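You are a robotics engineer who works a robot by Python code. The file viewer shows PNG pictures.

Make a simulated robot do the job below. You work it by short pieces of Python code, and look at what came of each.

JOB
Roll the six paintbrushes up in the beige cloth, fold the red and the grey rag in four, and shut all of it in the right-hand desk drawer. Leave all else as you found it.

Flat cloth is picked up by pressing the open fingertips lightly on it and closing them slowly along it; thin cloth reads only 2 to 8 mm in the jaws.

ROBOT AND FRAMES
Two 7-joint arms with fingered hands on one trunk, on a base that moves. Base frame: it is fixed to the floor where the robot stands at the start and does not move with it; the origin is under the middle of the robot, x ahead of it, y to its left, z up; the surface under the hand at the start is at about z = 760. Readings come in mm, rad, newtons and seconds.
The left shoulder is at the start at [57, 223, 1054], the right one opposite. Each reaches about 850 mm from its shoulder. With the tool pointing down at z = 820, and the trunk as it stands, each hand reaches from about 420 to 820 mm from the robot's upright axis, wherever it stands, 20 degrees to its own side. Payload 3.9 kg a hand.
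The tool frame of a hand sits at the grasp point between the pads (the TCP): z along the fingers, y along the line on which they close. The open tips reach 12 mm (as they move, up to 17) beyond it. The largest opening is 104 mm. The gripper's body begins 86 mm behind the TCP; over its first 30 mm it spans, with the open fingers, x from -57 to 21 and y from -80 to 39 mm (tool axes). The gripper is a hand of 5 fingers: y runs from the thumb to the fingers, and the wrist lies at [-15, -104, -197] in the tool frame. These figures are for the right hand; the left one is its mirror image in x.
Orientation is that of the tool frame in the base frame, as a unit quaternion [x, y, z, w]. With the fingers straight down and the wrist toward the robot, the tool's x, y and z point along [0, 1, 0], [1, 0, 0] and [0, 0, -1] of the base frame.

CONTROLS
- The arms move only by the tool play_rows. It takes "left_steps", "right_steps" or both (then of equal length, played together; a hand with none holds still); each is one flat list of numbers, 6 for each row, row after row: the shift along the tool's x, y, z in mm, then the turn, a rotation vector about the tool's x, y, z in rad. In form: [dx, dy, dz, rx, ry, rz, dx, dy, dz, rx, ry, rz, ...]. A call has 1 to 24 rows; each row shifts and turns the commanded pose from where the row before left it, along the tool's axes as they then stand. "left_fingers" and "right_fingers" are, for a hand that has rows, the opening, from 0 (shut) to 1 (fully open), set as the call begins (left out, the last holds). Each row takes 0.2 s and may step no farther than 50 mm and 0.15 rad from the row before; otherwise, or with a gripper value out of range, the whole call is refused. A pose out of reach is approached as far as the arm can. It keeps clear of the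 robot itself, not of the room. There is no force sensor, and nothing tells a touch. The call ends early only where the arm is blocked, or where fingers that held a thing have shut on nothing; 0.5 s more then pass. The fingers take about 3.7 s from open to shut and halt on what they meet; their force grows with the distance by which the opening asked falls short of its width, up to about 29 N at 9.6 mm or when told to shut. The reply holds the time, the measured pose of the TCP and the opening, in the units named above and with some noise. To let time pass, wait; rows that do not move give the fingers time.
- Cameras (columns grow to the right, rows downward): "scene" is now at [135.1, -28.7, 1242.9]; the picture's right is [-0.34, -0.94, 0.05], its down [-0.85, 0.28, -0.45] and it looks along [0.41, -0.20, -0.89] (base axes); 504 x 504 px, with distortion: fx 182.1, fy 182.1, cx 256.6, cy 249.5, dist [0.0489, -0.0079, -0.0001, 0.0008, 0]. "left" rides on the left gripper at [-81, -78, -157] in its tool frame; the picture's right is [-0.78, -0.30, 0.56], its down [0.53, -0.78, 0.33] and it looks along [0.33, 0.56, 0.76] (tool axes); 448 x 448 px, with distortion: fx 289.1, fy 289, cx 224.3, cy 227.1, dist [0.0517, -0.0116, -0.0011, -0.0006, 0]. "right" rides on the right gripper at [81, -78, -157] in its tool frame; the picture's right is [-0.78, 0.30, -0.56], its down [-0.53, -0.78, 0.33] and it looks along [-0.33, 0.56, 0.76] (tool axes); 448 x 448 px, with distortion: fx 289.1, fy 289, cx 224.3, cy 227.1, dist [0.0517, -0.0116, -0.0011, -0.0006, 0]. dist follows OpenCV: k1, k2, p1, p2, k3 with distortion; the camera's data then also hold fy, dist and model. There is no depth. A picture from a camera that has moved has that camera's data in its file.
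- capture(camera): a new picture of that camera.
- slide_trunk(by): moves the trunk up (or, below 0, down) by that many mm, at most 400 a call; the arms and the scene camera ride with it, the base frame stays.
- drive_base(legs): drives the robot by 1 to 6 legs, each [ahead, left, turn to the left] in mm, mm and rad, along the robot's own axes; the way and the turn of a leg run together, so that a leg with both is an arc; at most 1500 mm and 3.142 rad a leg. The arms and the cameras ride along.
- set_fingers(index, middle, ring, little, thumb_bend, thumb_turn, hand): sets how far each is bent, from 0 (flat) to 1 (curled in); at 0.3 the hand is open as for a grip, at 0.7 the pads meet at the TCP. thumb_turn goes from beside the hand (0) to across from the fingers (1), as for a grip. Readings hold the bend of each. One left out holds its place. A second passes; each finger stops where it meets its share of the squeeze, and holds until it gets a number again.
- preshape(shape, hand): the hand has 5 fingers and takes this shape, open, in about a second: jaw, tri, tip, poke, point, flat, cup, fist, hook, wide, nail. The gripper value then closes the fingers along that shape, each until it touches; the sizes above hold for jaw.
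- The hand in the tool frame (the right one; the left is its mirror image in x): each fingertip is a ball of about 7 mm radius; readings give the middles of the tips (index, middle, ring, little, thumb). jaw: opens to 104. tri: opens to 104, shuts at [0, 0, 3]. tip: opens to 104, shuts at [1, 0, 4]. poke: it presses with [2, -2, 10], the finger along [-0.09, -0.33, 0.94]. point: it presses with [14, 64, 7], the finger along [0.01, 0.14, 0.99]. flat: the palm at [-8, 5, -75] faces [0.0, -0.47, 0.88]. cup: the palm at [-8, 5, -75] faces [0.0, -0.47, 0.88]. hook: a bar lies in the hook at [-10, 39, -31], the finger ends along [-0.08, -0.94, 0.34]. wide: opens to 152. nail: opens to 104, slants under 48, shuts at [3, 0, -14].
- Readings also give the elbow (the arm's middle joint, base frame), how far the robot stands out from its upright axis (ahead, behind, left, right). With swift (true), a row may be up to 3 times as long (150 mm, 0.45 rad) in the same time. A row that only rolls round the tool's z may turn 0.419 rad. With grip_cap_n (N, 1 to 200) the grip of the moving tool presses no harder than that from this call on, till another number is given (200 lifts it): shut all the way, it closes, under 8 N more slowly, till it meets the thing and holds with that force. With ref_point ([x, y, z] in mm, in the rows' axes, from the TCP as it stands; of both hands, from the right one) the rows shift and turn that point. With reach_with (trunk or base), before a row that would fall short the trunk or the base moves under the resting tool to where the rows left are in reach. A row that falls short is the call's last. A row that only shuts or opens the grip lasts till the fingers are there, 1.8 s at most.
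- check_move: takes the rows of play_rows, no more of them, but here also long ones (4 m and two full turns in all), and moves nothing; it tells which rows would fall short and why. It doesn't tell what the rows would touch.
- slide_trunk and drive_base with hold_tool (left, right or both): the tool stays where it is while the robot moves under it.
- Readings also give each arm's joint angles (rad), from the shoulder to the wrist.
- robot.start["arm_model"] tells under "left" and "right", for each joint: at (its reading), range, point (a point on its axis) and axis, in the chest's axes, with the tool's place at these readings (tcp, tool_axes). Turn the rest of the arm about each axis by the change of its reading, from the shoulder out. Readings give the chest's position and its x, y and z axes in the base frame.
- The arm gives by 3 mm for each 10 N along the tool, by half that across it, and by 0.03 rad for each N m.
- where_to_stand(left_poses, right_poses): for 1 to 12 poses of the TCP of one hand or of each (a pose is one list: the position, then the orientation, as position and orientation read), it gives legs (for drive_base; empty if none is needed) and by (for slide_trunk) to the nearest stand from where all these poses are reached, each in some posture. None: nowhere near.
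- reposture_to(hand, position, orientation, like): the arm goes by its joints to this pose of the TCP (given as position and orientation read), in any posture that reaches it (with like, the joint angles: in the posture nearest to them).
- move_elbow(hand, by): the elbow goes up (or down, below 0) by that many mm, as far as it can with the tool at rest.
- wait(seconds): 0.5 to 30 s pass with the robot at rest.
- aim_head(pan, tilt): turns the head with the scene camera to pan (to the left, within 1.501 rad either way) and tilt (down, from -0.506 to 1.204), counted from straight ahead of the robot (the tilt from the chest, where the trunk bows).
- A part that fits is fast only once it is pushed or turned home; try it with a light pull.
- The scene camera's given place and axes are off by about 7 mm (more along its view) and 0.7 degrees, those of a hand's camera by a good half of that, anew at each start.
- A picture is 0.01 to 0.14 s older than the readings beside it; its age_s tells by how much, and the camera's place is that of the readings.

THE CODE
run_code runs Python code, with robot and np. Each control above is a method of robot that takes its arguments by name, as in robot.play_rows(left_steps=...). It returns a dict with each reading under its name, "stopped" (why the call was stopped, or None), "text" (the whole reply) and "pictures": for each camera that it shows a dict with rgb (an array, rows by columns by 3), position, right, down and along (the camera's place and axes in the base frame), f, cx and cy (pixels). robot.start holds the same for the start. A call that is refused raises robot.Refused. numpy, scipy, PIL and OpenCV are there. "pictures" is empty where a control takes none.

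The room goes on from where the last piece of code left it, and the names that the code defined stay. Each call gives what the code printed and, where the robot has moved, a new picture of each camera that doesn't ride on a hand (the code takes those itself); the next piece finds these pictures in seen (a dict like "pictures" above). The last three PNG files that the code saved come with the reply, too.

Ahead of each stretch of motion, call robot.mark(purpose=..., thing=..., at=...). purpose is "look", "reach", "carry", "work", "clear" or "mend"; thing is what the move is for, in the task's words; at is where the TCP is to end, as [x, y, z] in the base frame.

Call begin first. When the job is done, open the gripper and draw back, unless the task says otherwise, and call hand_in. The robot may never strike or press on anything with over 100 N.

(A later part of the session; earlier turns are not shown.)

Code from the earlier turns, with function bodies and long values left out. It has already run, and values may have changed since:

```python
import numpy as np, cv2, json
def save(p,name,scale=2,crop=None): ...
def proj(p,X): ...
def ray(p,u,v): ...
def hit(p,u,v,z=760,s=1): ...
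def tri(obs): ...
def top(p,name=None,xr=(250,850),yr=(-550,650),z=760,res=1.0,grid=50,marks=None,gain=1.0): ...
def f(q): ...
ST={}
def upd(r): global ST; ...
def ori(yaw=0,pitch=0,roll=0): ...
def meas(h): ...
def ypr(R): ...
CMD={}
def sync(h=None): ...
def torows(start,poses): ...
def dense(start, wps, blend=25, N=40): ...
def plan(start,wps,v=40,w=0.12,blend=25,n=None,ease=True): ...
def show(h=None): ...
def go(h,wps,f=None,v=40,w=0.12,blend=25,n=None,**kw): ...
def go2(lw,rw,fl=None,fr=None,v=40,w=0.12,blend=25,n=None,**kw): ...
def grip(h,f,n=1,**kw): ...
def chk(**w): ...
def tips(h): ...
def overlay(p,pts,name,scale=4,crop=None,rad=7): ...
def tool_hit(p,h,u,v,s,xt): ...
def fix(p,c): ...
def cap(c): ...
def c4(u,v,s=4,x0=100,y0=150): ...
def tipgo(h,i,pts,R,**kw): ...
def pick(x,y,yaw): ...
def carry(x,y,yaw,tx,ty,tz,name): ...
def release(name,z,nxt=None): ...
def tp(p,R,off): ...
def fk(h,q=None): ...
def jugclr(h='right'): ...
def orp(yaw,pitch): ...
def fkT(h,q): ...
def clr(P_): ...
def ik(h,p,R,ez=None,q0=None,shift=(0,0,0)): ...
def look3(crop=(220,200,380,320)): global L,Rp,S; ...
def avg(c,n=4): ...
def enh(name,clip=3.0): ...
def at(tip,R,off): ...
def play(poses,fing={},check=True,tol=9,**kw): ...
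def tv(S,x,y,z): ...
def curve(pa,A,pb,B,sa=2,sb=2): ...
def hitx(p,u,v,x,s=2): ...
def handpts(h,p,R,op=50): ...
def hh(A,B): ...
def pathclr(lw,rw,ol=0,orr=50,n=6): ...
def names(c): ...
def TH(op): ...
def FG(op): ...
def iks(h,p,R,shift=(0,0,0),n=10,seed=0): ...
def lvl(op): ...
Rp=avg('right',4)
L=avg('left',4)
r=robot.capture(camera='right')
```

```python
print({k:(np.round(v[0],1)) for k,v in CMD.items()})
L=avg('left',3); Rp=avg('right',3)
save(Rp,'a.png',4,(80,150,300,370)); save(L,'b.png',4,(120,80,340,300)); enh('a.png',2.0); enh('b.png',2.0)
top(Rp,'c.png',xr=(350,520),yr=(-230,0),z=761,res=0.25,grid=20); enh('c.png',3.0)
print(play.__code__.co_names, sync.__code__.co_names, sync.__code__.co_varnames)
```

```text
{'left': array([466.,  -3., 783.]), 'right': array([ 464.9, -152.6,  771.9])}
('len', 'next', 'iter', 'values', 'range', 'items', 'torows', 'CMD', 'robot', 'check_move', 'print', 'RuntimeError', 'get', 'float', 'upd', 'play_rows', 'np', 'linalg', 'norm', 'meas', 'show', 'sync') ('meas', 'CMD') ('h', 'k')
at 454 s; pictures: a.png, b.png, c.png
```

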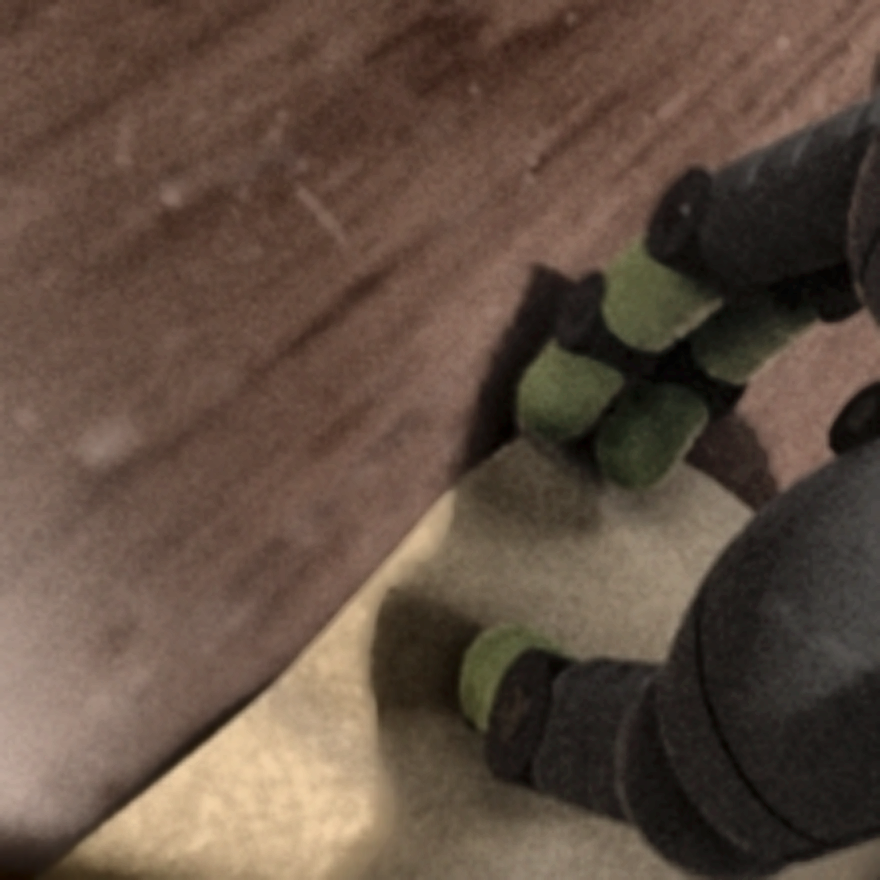

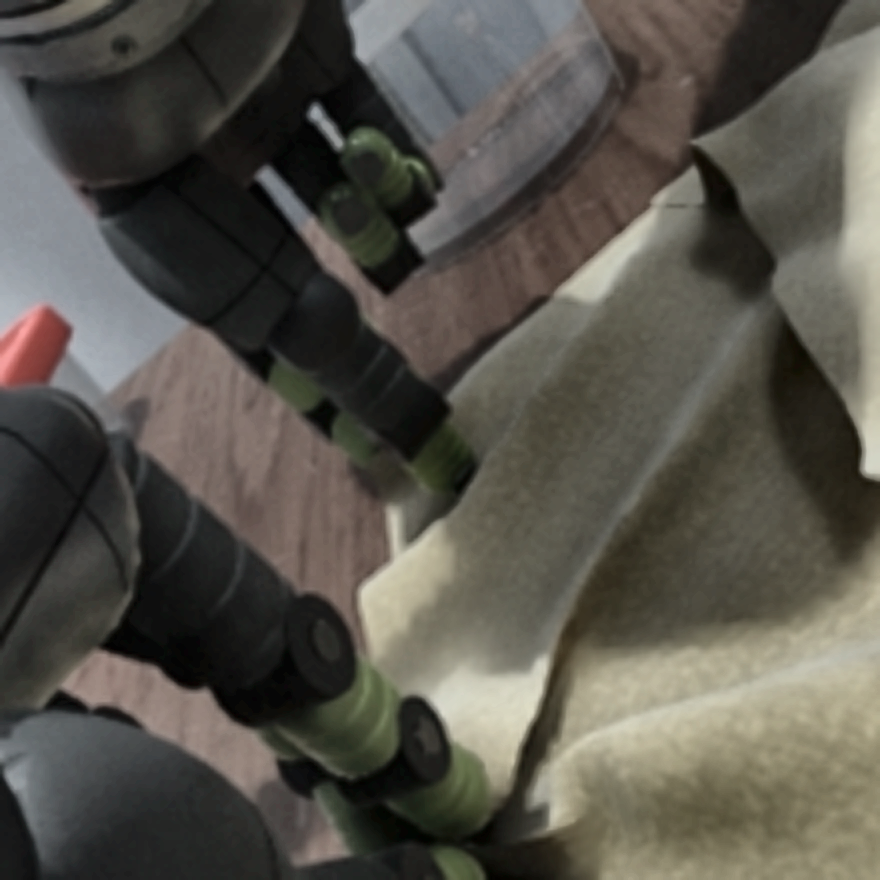

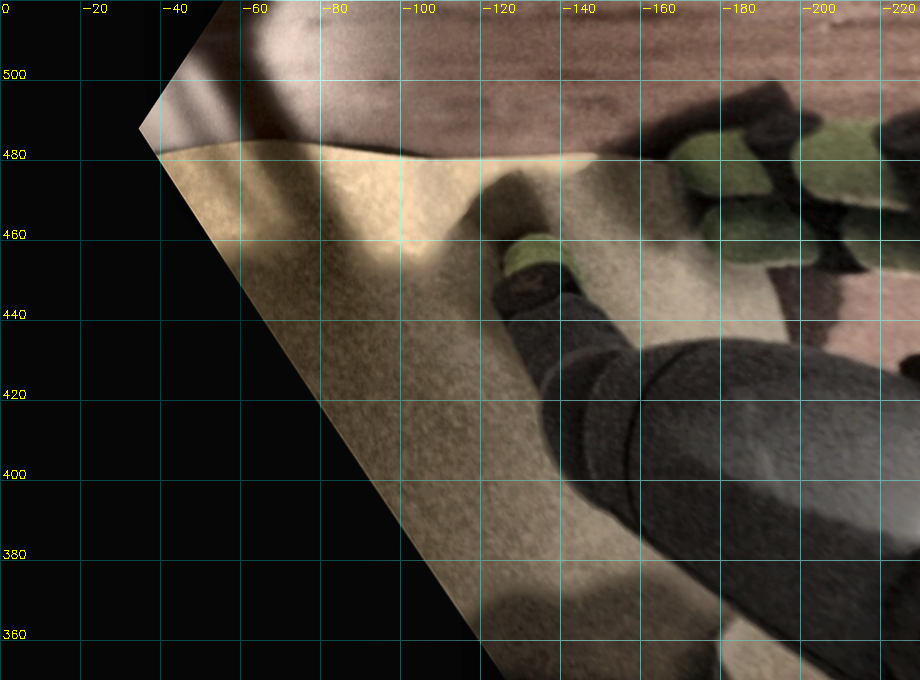

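```python
go('right',[([464.9,-152.6,768.3],ori(-70,-0.6))],n=2)
show(); print(tips('right'))
go('right',[([463,-147,768.6],ori(-70,-1.0))],f=0,n=6,grip_cap_n=15)
show(); print(tips('right'),ST['right_fingertips'])
L=avg('left',3); Rp=avg('right',3)
save(Rp,'a.png',4,(80,150,300,370)); save(L,'b.png',4,(120,80,340,300)); enh('a.png',2.0); enh('b.png',2.0)
```

```text
left [464.7  -3.  783. ] [-90.  -24.    0.3] err [-1.3  0.   0. ] open 0.0 elbow [213.0, 313.0, 968.0] q [ 1.43  0.46 -1.45  1.02  2.41 -1.01 -1.43]
right [ 464.9 -152.5  771.8] [-70.1  -0.5   0.1] err [0.  0.1 3.5] open 31.0 elbow [245.0, -308.0, 1007.0] q [ 1.59  0.2  -1.64  1.24  0.96 -1.85  2.23]
[[ 479.7 -170.1  767.9]
 [ 464.9 -175.8  767.9]
 [ 438.5 -153.3  826.6]
 [ 427.6 -156.9  833.1]
 [ 457.  -130.8  768. ]]
left [464.9  -3.3 783. ] [-90.  -24.    0.3] err [-1.1 -0.3  0. ] open 0.0 elbow [213.0, 312.0, 967.0] q [ 1.43  0.46 -1.45  1.02  2.41 -1.01 -1.43]
right [ 464.  -149.   773.2] [-70.1  -1.    0.3] err [ 1.  -2.   4.6] open 0.0 elbow [245.0, -303.9, 1007.0] q [ 1.59  0.19 -1.64  1.24  0.95 -1.86  2.24]
[[ 471.2 -145.3  770.4]
 [ 458.4 -153.1  767.8]
 [ 438.1 -151.7  838. ]
 [ 426.1 -155.1  842.7]
 [ 460.2 -140.3  769.3]] [[8.0, -1.1, 2.8], [-6.7, 1.8, 5.4], [-24.9, -5.2, -65.0], [-37.3, -6.0, -69.8], [-0.6, -9.5, 3.7]]
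at 464 s; pictures: scene, a.png, b.png
```

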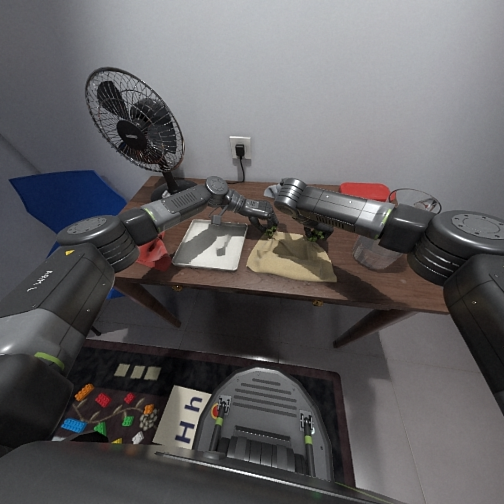

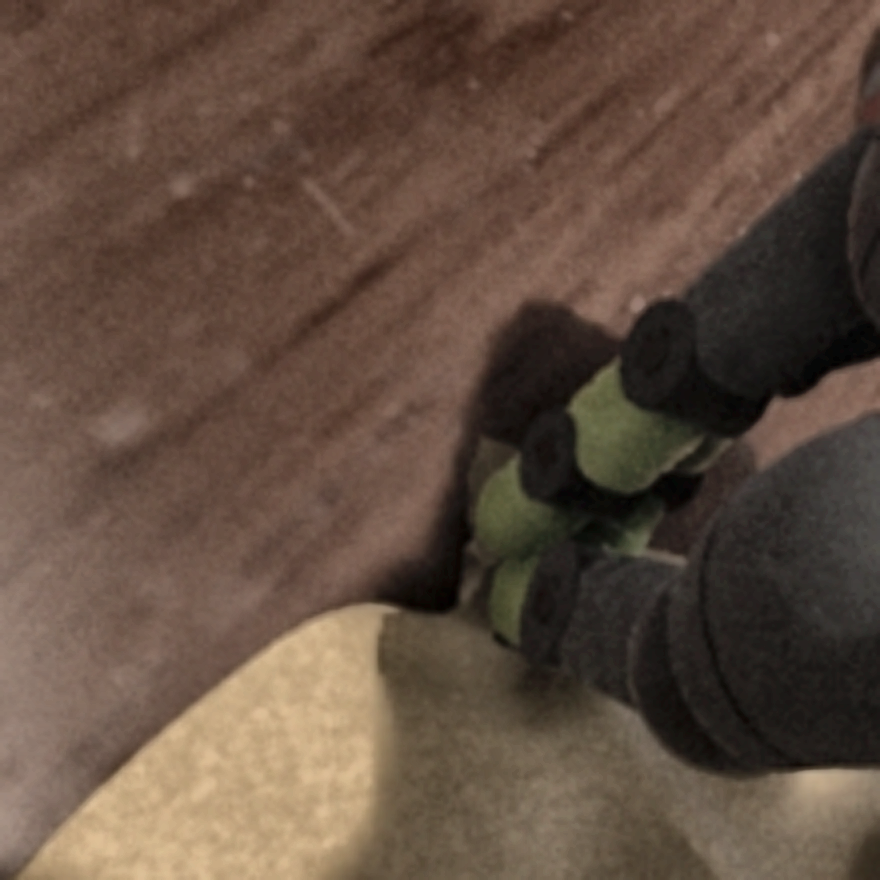

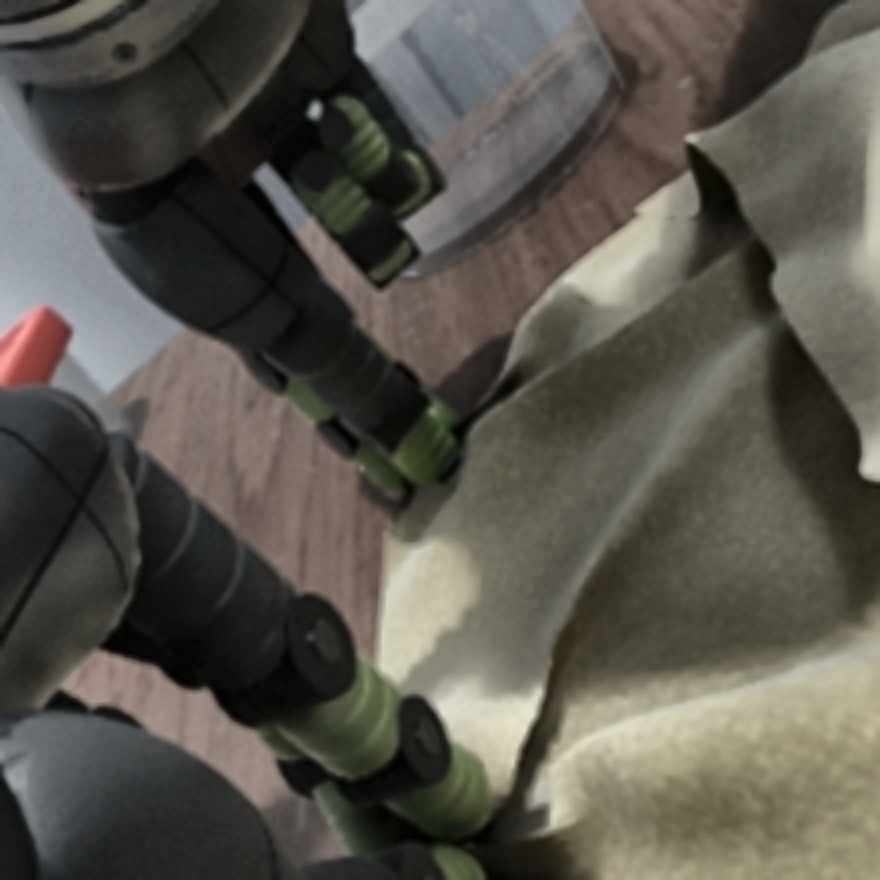

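```python
print(hh(handpts('left',[466,-3,786],ori(-90,-37),0),handpts('right',[452,-112,771],ori(-70,-1),0)))
chk(left=[([466,-3,786],ori(-90,-37))])
go2([([466,-3,786],ori(-90,-37))],[([464,-148.5,770.6],ori(-70,0.5))],w=0.08)
r=robot.set_fingers(thumb_turn=0.62,thumb_bend=0.62,hand='right'); upd(r)
show(); print(tips('right'),ST['right_fingertips'])
L=avg('left',3); Rp=avg('right',3)
save(Rp,'a.png',2); save(L,'b.png',2); enh('a.png',2.0); enh('b.png',2.0)
```

```text
(25, [502.0, 43.0, 877.0], [501.0, -8.0, 927.0])
every row is in reach
left fingertips at the last pose, as now bent (base frame): [[457.0, -7.0, 784.0], [472.0, -8.0, 784.0], [490.0, 41.0, 836.0], [502.0, 43.0, 839.0], [465.0, 4.0, 776.0]]
left [465.1  -2.4 786.5] [-90.1 -37.    0.4] err [-0.9  0.6  0.5] open 0.0 elbow [198.0, 308.0, 924.0] q [ 1.26  0.44 -1.19  0.93  2.45 -1.12 -1.58]
right [ 463.7 -148.5  771.6] [-69.7   0.5  -0. ] err [-0.3  0.   1. ] open 0.2 elbow [245.0, -308.0, 1006.0] q [ 1.59  0.2  -1.62  1.24  0.96 -1.85  2.22]
[[ 465.8 -138.   773.2]
 [ 450.7 -142.9  774.3]
 [ 438.9 -153.   836. ]
 [ 426.9 -156.3  841.5]
 [ 470.4 -125.1  769.1]] [[5.6, -9.1, -1.5], [-10.2, -9.8, -2.6], [-24.9, -4.9, -64.3], [-37.3, -6.0, -69.8], [14.4, -19.6, 2.7]]
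at 472 s; pictures: scene, a.png, b.png
```

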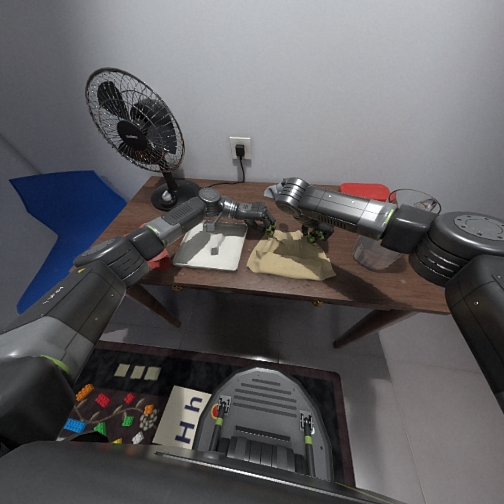

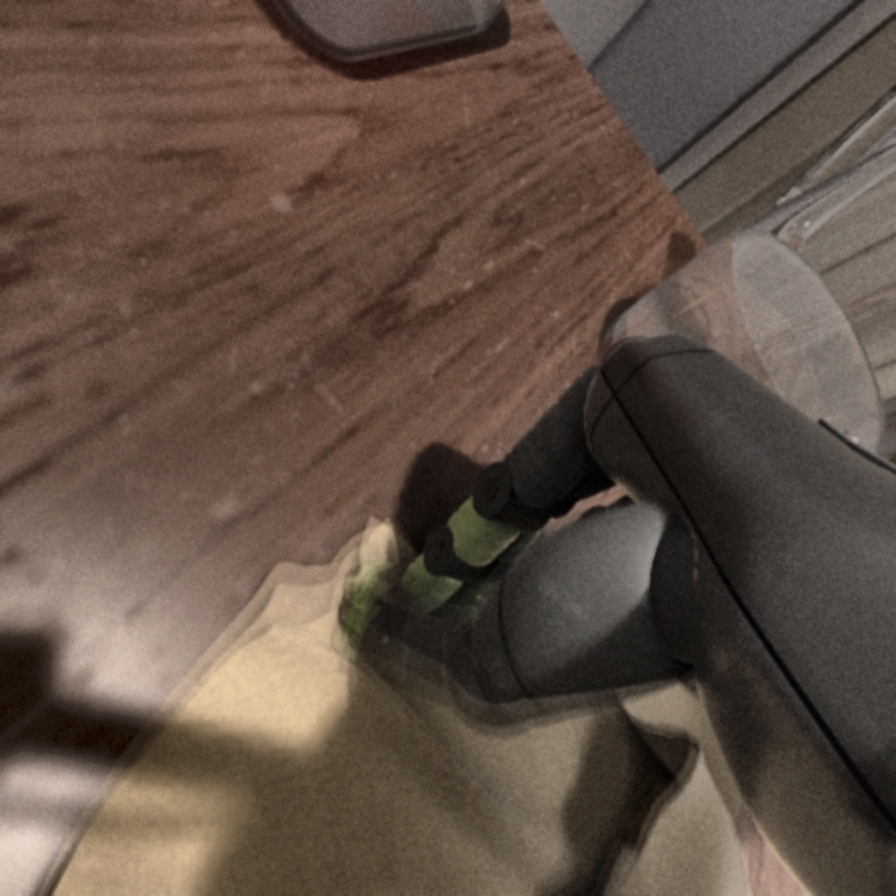

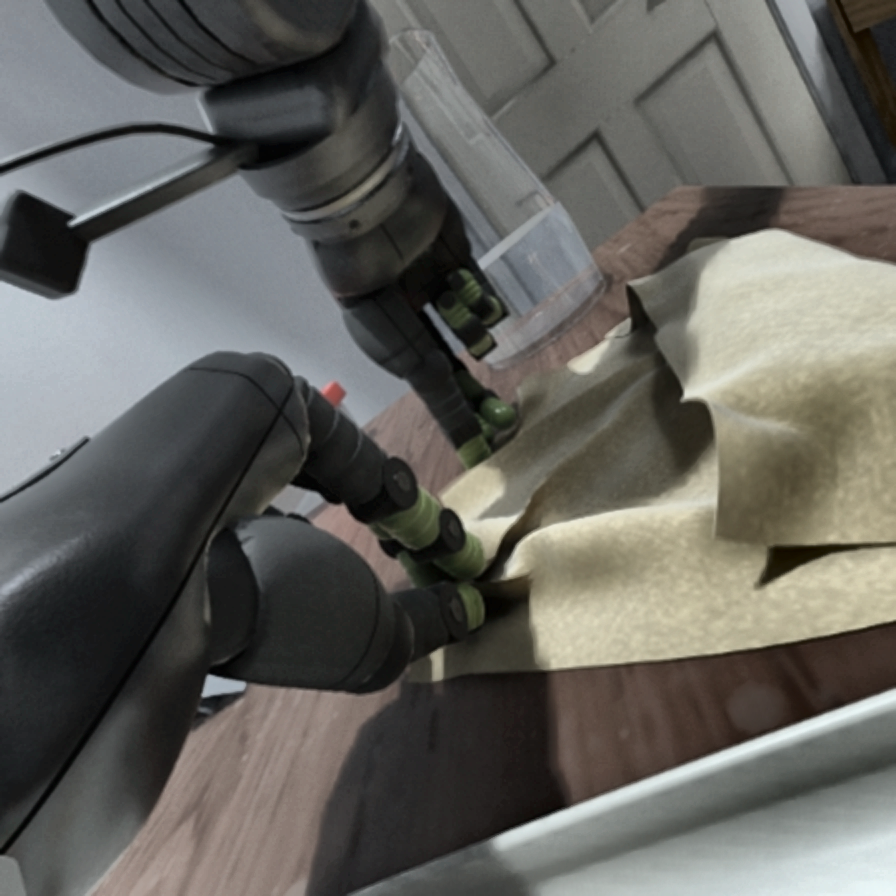

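```python
go('right',[([464,-149,792],ori(-70,0)),([462,-138,803],ori(-66,0))],f=62/104,v=6,blend=6)
show(); print(tips('right'),ST['right_fingertips'],ST['right_bend'],jugclr())
L=avg('left',3); Rp=avg('right',4); Sx=avg('scene',4)
save(Rp,'a.png',2); save(L,'b.png',2); enh('a.png',2.0); enh('b.png',2.0)
top(Rp,'c.png',xr=(350,520),yr=(-230,0),z=763,res=0.25,grid=20); enh('c.png',3.0)
```

```text
left [465.2  -2.9 785.8] [-90.1 -37.    0.4] err [-0.8  0.1 -0.2] open 0.0 elbow [198.0, 308.0, 924.0] q [ 1.26  0.44 -1.19  0.93  2.45 -1.12 -1.58]
right [ 461.6 -138.   802.7] [-65.8  -0.    0.2] err [-0.4  0.  -0.3] open 62.6 elbow [246.0, -309.0, 1021.0] q [ 1.63  0.2  -1.6   1.3   0.97 -1.89  2.18]
[[ 483.8 -169.6  798.1]
 [ 469.4 -175.3  798.7]
 [ 435.8 -142.2  858.5]
 [ 426.1 -145.9  864. ]
 [ 445.6 -102.4  799.7]] [[7.3, 37.9, 4.7], [-8.2, 37.2, 4.0], [-25.0, -6.7, -55.9], [-35.4, -7.3, -61.4], [0.0, -39.0, 3.0]] [0.46, 0.46, 0.95, 0.96, 0.46, 0.99] (35, array([ 315., -230., 1009.]))
at 482 s; pictures: scene, a.png, b.png, c.png
```

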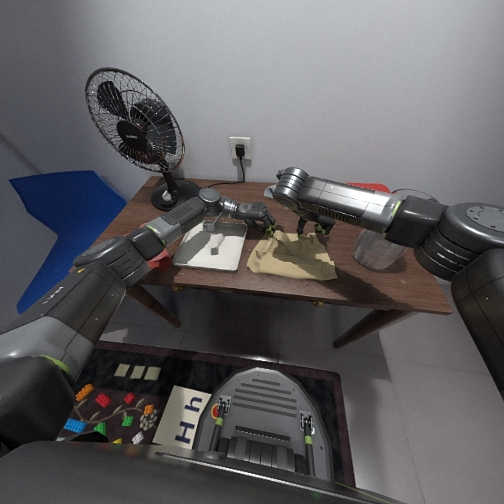

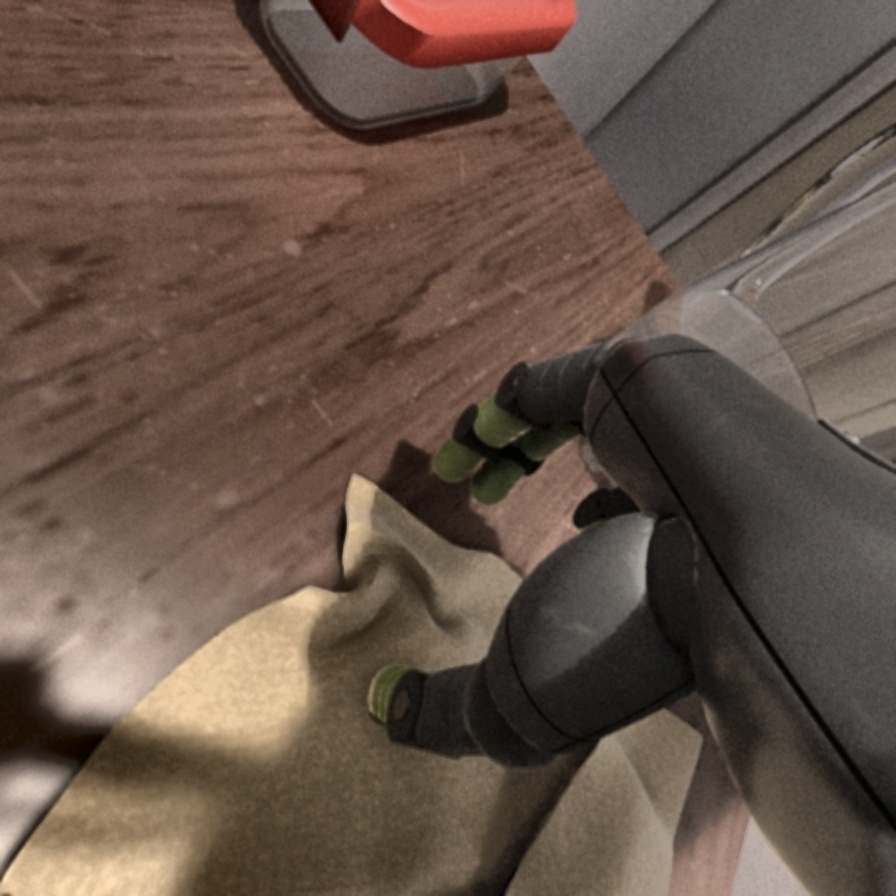

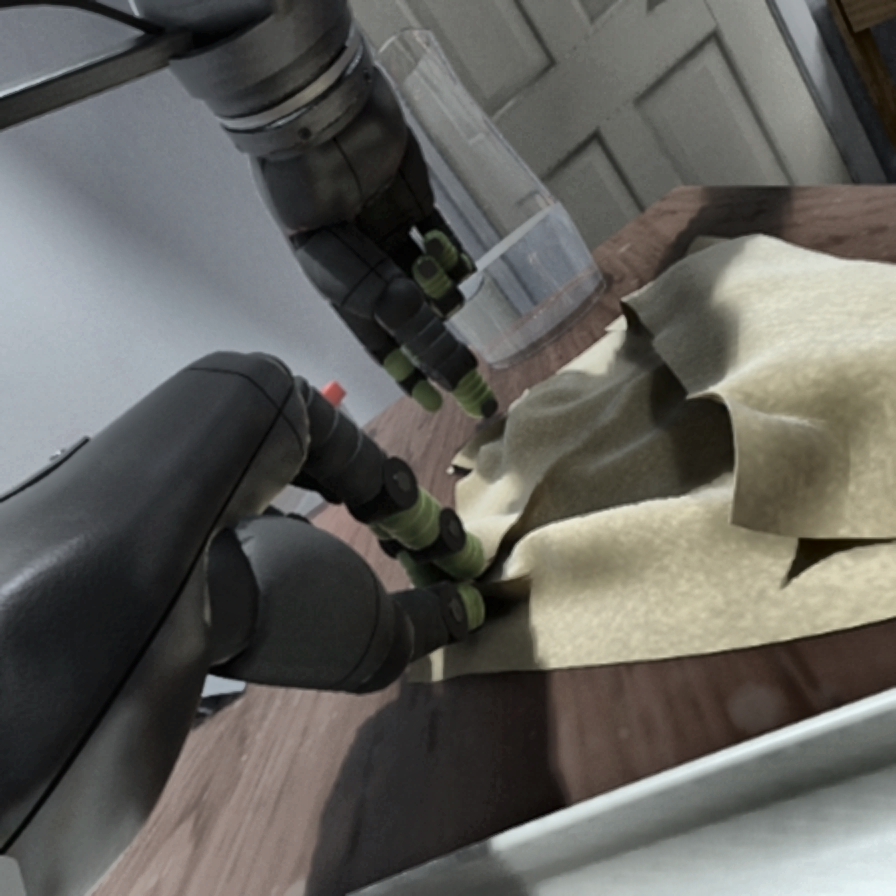

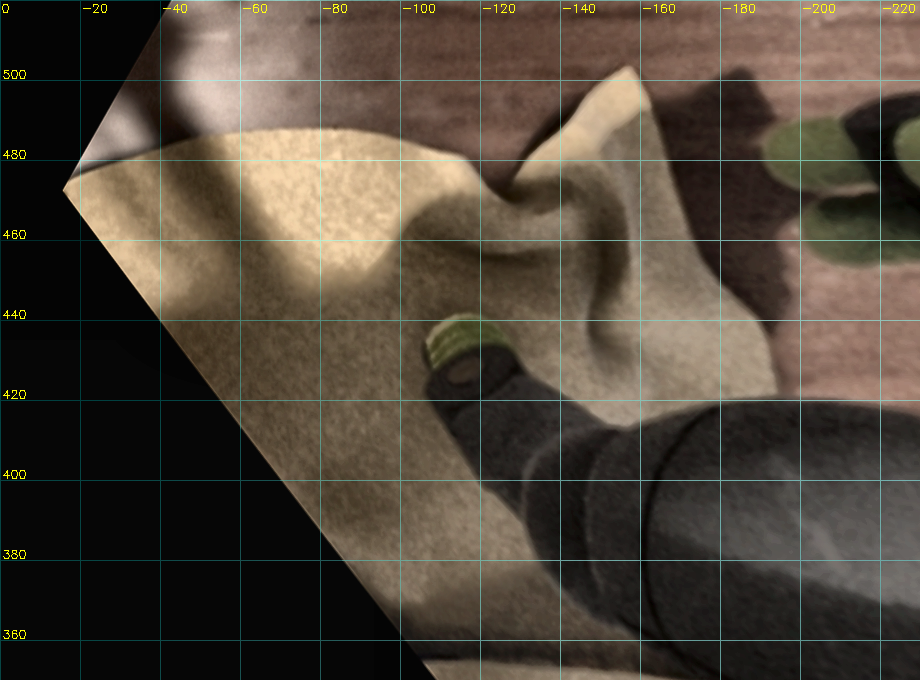

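```python
go('right',[([470,-146,790],ori(-75,-0.4)),([470,-146,770.3],ori(-75,-0.4))],f=52/104,v=[8,6],blend=4)
show(); print(tips('right'),jugclr())
go('right',[([470,-146,770.5],ori(-75,-1.0))],f=0,n=10,grip_cap_n=15)
show(); print(tips('right'),ST['right_fingertips'])
L=avg('left',3); Rp=avg('right',3)
save(Rp,'a.png',4,(80,150,300,370)); save(L,'b.png',4,(150,120,340,310)); enh('a.png',2.0); enh('b.png',2.0)
```

```text
left [465.   -2.6 786.2] [-90.1 -37.    0.4] err [-1.   0.4  0.2] open 0.0 elbow [198.0, 308.0, 923.0] q [ 1.26  0.45 -1.19  0.94  2.45 -1.12 -1.58]
right [ 469.  -146.2  771.7] [-74.9  -0.1   0.1] err [-1.  -0.2  1.4] open 51.7 elbow [248.0, -291.0, 1014.0] q [ 1.61  0.15 -1.67  1.14  1.03 -1.85  2.28]
[[ 485.6 -175.7  767.4]
 [ 469.5 -179.3  767.8]
 [ 443.  -146.1  827.5]
 [ 432.8 -148.2  833. ]
 [ 459.3 -113.1  768.7]] (34, array([ 322., -219.,  994.]))
left [465.   -2.9 785.9] [-90.1 -37.    0.4] err [-1.   0.1 -0.1] open 0.0 elbow [198.0, 308.0, 923.0] q [ 1.26  0.44 -1.19  0.93  2.45 -1.12 -1.58]
right [ 469.2 -144.9  772.7] [-74.9  -0.6   0. ] err [-0.8  1.1  2.2] open 0.0 elbow [248.0, -288.0, 1014.0] q [ 1.62  0.14 -1.68  1.14  1.03 -1.86  2.28]
[[ 479.7 -141.5  769.4]
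 [ 462.8 -149.2  768.9]
 [ 444.3 -147.   838.9]
 [ 431.8 -148.   842.8]
 [ 465.7 -132.5  768.6]] [[11.0, -0.6, 3.3], [-7.3, 2.5, 3.8], [-24.5, -3.8, -66.3], [-36.9, -6.0, -70.2], [-0.2, -12.9, 4.0]]
at 490 s; pictures: scene, a.png, b.png
```

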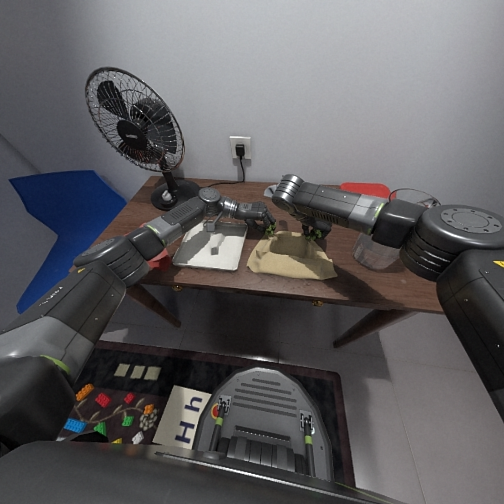

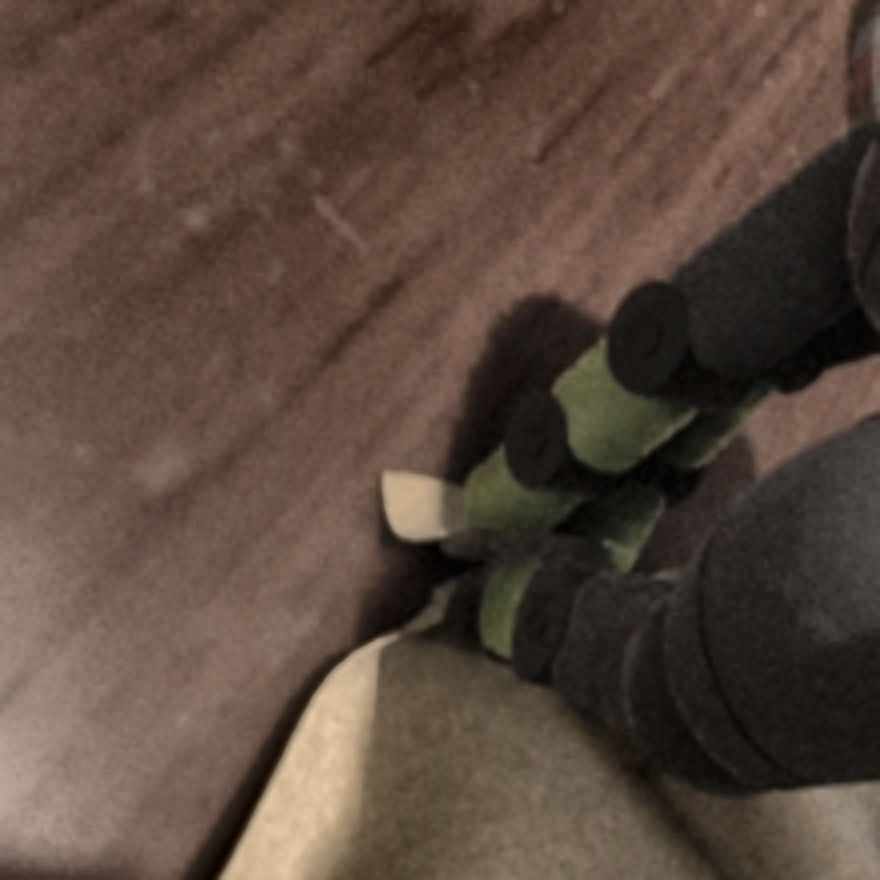

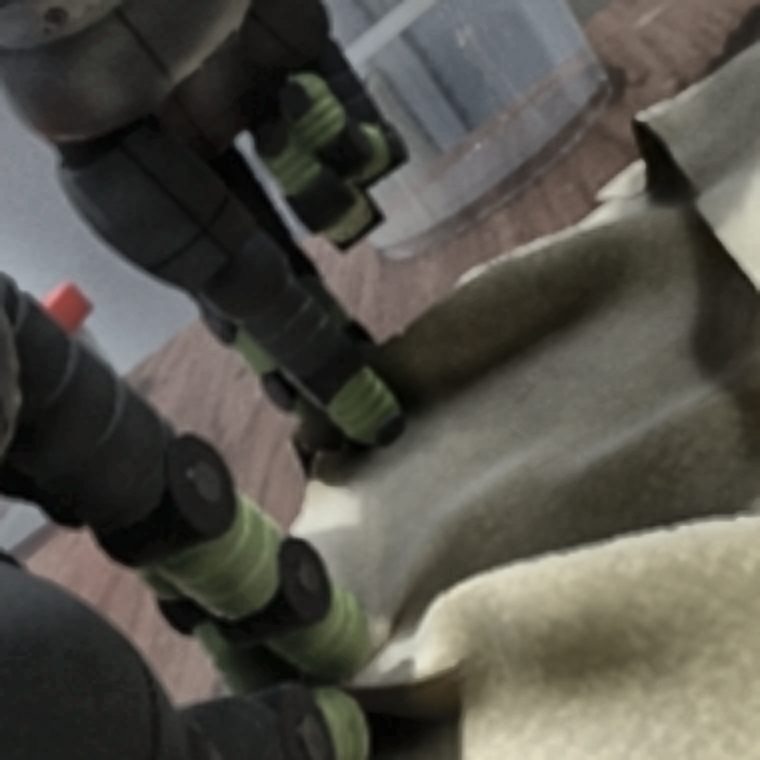

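```python
lw=[([460,-2,803],ori(-90,-36)),([438,0,834],ori(-90,-33)),([405,2,853],ori(-90,-30)),([372,3,859],ori(-90,-28))]
rw=[([462,-150,800],ori(-73,-1)),([439,-157,833],ori(-67,-1)),([405,-162,853],ori(-60,-1)),([372,-164,859],ori(-55,-1))]
c=pathclr(lw,rw,0,0); print(min(c))
q0=None
for p_,R_ in rw:
    q0,e,P_=ik('right',np.array(p_,float),R_,q0=q0); print(np.round(q0,2),round(e,1),np.round(P_[3]),clr(P_))
assert min(c)>15
robot.mark(purpose='work',thing='wrap the tail of the beige cloth over the paintbrushes',at=[290,-164,795])
go2(lw,rw,v=14,w=0.08)
show(); print(jugclr())
look3((200,190,380,320))
```

```text
57
[ 1.67  0.2  -1.65  1.27  1.05 -1.92  2.29] 0.0 [ 254. -305. 1031.] 40
[ 1.73  0.29 -1.63  1.47  1.07 -1.96  2.27] 0.0 [ 250. -335. 1049.] 51
[ 1.76  0.38 -1.61  1.7   1.09 -1.99  2.26] 0.0 [ 242. -363. 1060.] 67
[ 1.79  0.44 -1.62  1.87  1.12 -2.    2.29] 0.0 [ 235. -380. 1067.] 81
left [371.1   2.6 858.7] [-89.8 -28.2   0.5] err [-0.9 -0.4 -0.3] open 0.0 elbow [162.0, 396.0, 975.0] q [ 1.39  0.76 -1.31  1.62  2.27 -0.85 -1.11]
right [ 371.7 -164.3  858.7] [-55.1  -1.    0.3] err [-0.3 -0.3 -0.3] open 0.0 elbow [223.0, -367.0, 1138.0] q [ 2.03  0.38 -1.93  1.86  1.31 -1.74  2.39]
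(56, array([ 375., -163.,  851.]))
at 493 s; pictures: scene, a.png, b.png, c.png
```

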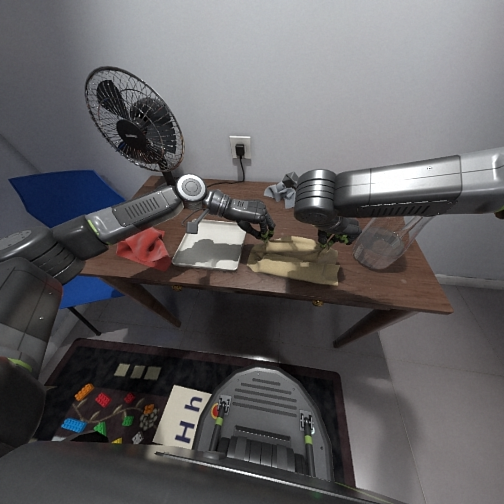

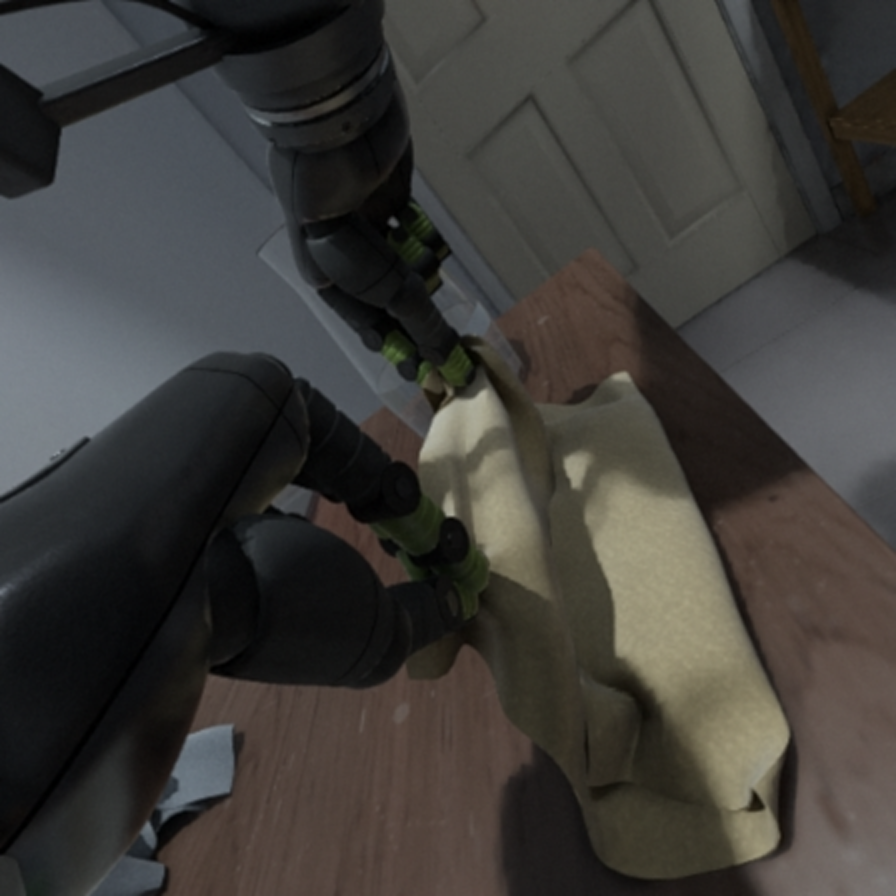

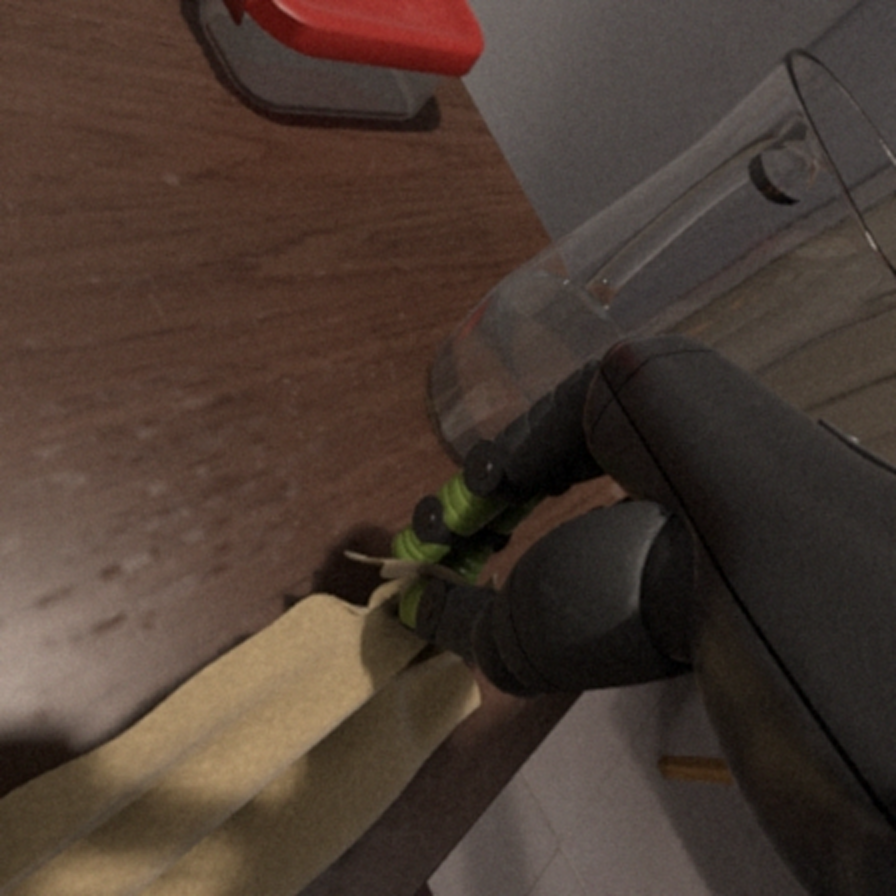

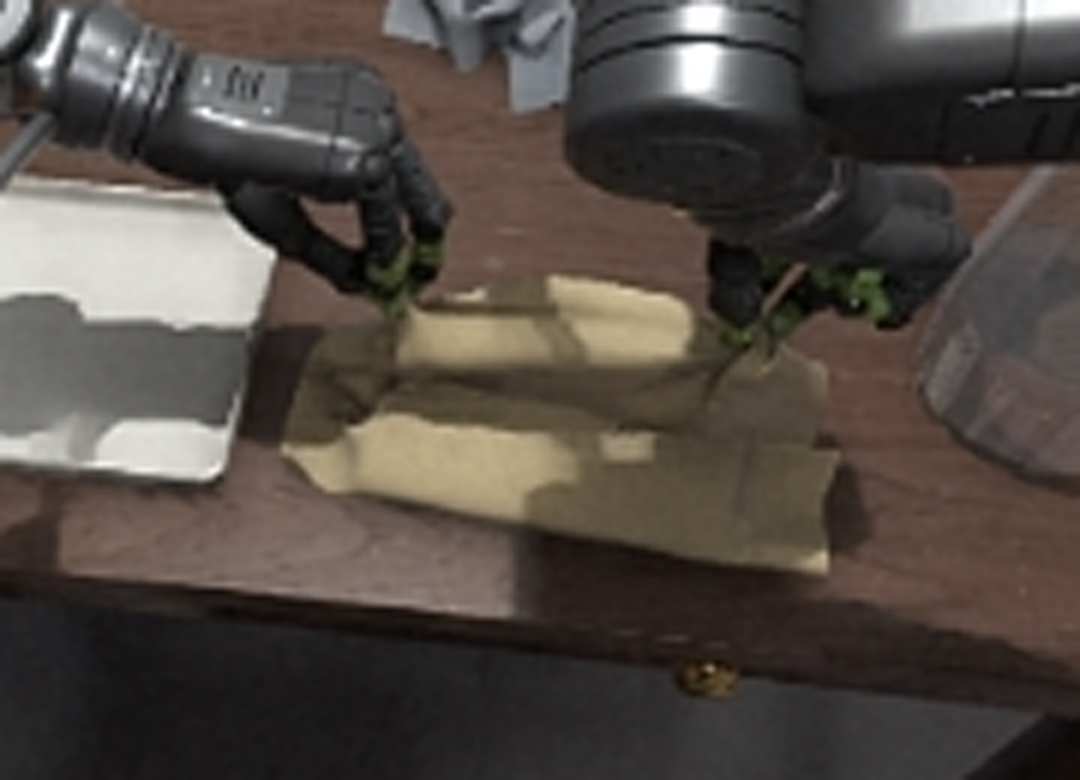

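```python
print(ST['left_fingertips'],ST['right_fingertips'])
L=avg('left',6); Sx=avg('scene',8); Rp=avg('right',4)
save(L,'a.png',4,(170,140,410,448)); enh('a.png',3.0)
save(Sx,'b.png',9,(238,215,352,295)); enh('b.png',2.0)
```

```text
[[-7.9, -3.4, 2.4], [7.2, 3.6, 4.7], [25.1, -4.8, -66.0], [37.2, -4.9, -69.8], [0.8, -9.1, 3.2]] [[11.0, -0.6, 3.3], [-6.8, 3.1, 5.2], [-24.5, -3.8, -66.3], [-36.9, -6.0, -70.2], [0.2, -12.1, 5.0]]
at 493 s; pictures: a.png, b.png
```

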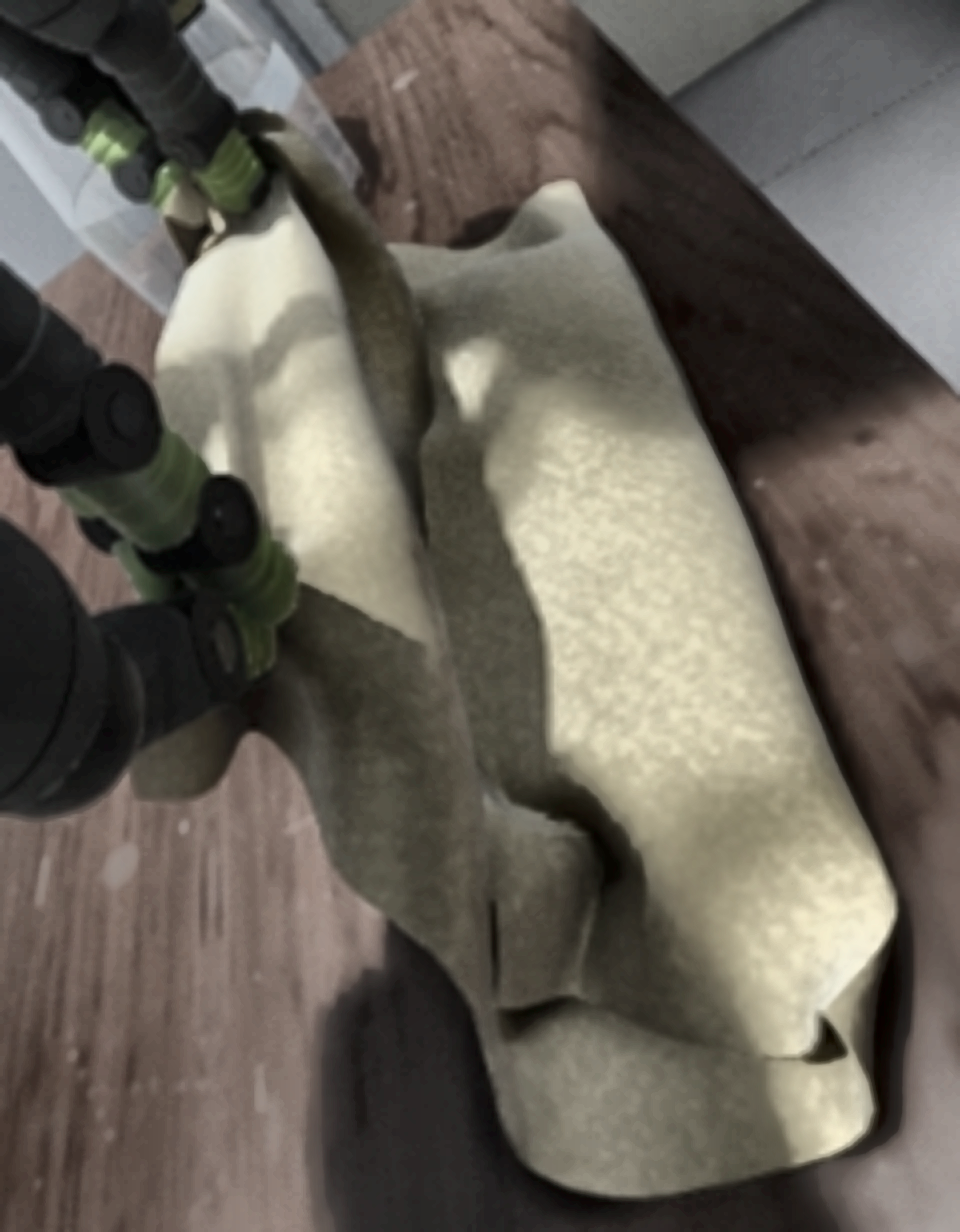

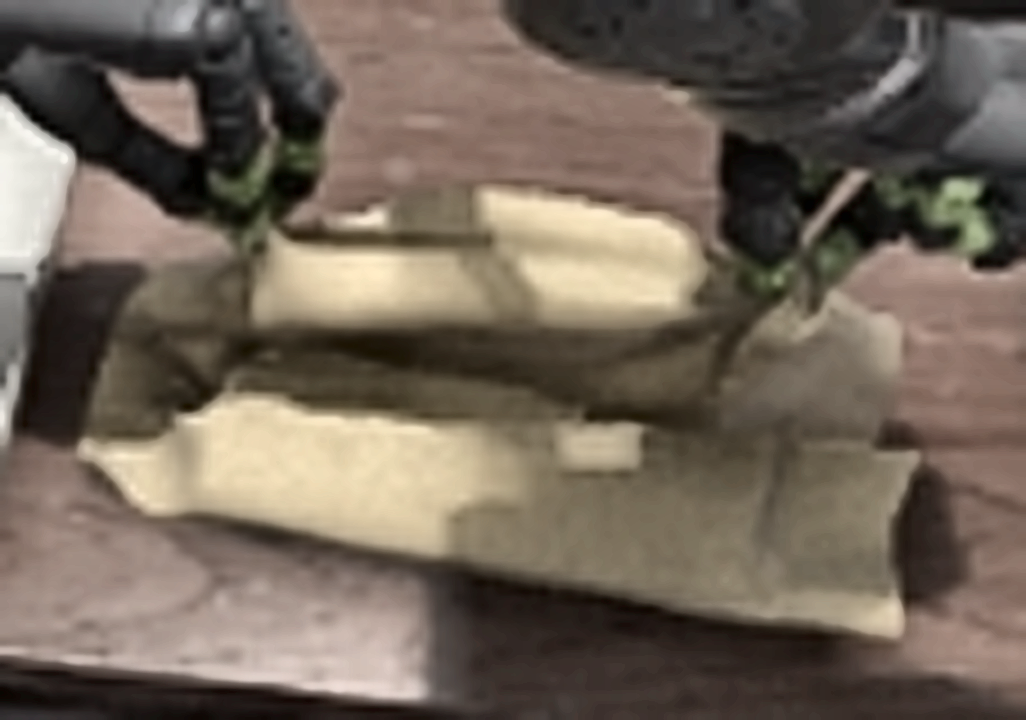

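```python
top(L,'a.png',xr=(250,450),yr=(-240,80),z=768,res=0.35,grid=20); enh('a.png',2.0)
top(Sx,'b.png',xr=(250,450),yr=(-240,80),z=768,res=0.35,grid=20); enh('b.png',2.0)
```

```text
at 493 s; pictures: a.png, b.png
```

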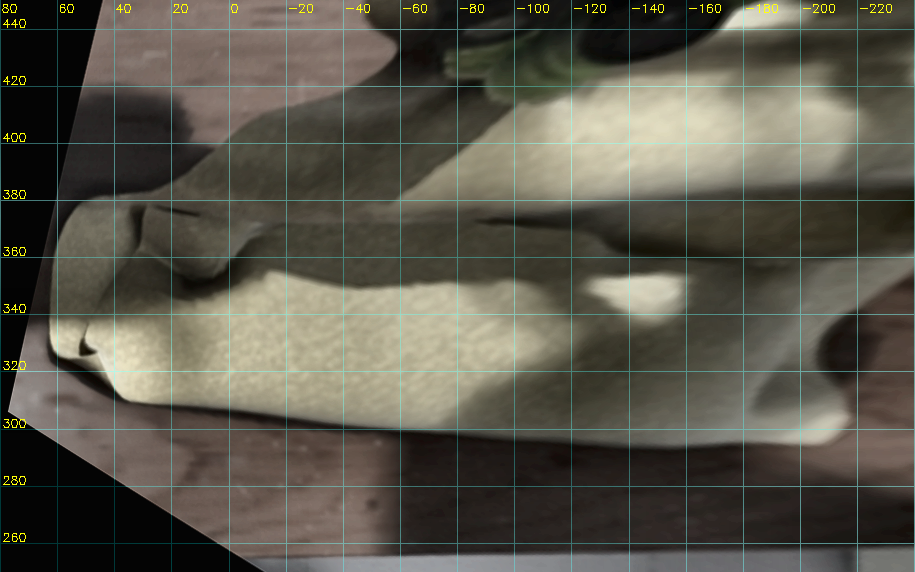

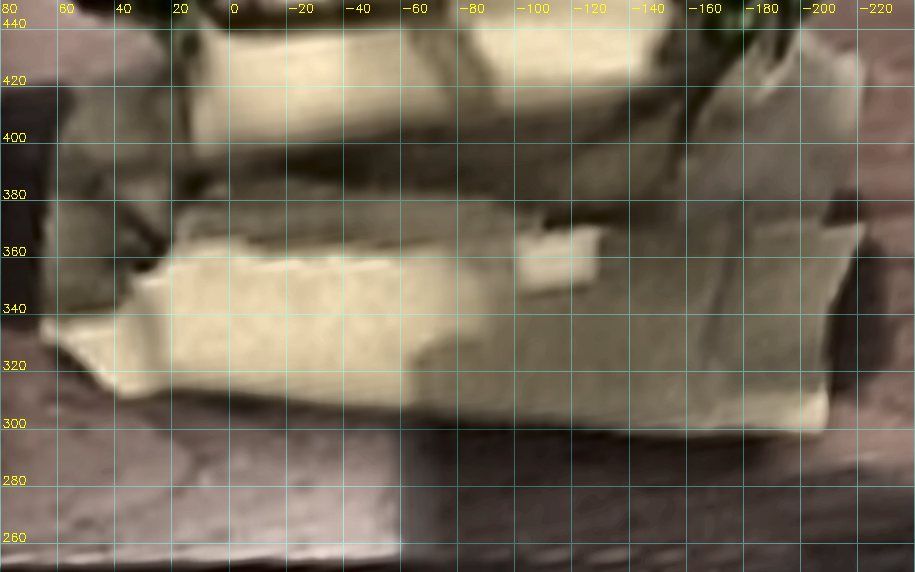

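```python
lw=[([338,3,845],ori(-88,-26)),([310,3,818],ori(-85,-24)),([294,3,790],ori(-82,-22))]
rw=[([333,-165,845],ori(-50,-1)),([301,-166,817],ori(-46,-2)),([283,-166,786],ori(-42,-3))]
c=pathclr(lw,rw,0,0); print(min(c)); assert min(c)>15
go2(lw,rw,v=13,w=0.08)
show(); print(jugclr(),ST['left_fingertips'],ST['right_fingertips'])
look3((220,215,360,310))
```

```text
42
left [292.4   2.9 789.1] [-82.  -22.1  -0. ] err [-1.6 -0.1 -0.9] open 0.0 elbow [128.0, 430.0, 979.0] q [ 1.38  0.91 -1.55  1.98  1.89 -0.5  -0.75]
right [ 282.  -165.9  786.3] [-41.9  -2.9   0.1] err [-1.   0.1  0.3] open 0.0 elbow [229.0, -373.0, 1102.0] q [ 1.92  0.4  -2.06  2.22  1.07 -1.73  2.59]
(98, array([ 285., -165.,  779.])) [[-7.9, -3.4, 2.4], [7.2, 3.6, 4.7], [25.1, -4.8, -66.0], [37.2, -4.9, -69.8], [1.6, -7.2, 3.2]] [[11.0, -0.6, 3.3], [-6.8, 3.1, 5.2], [-24.5, -3.8, -66.3], [-36.9, -6.0, -70.2], [0.8, -11.7, 3.9]]
at 496 s; pictures: scene, a.png, b.png, c.png
```

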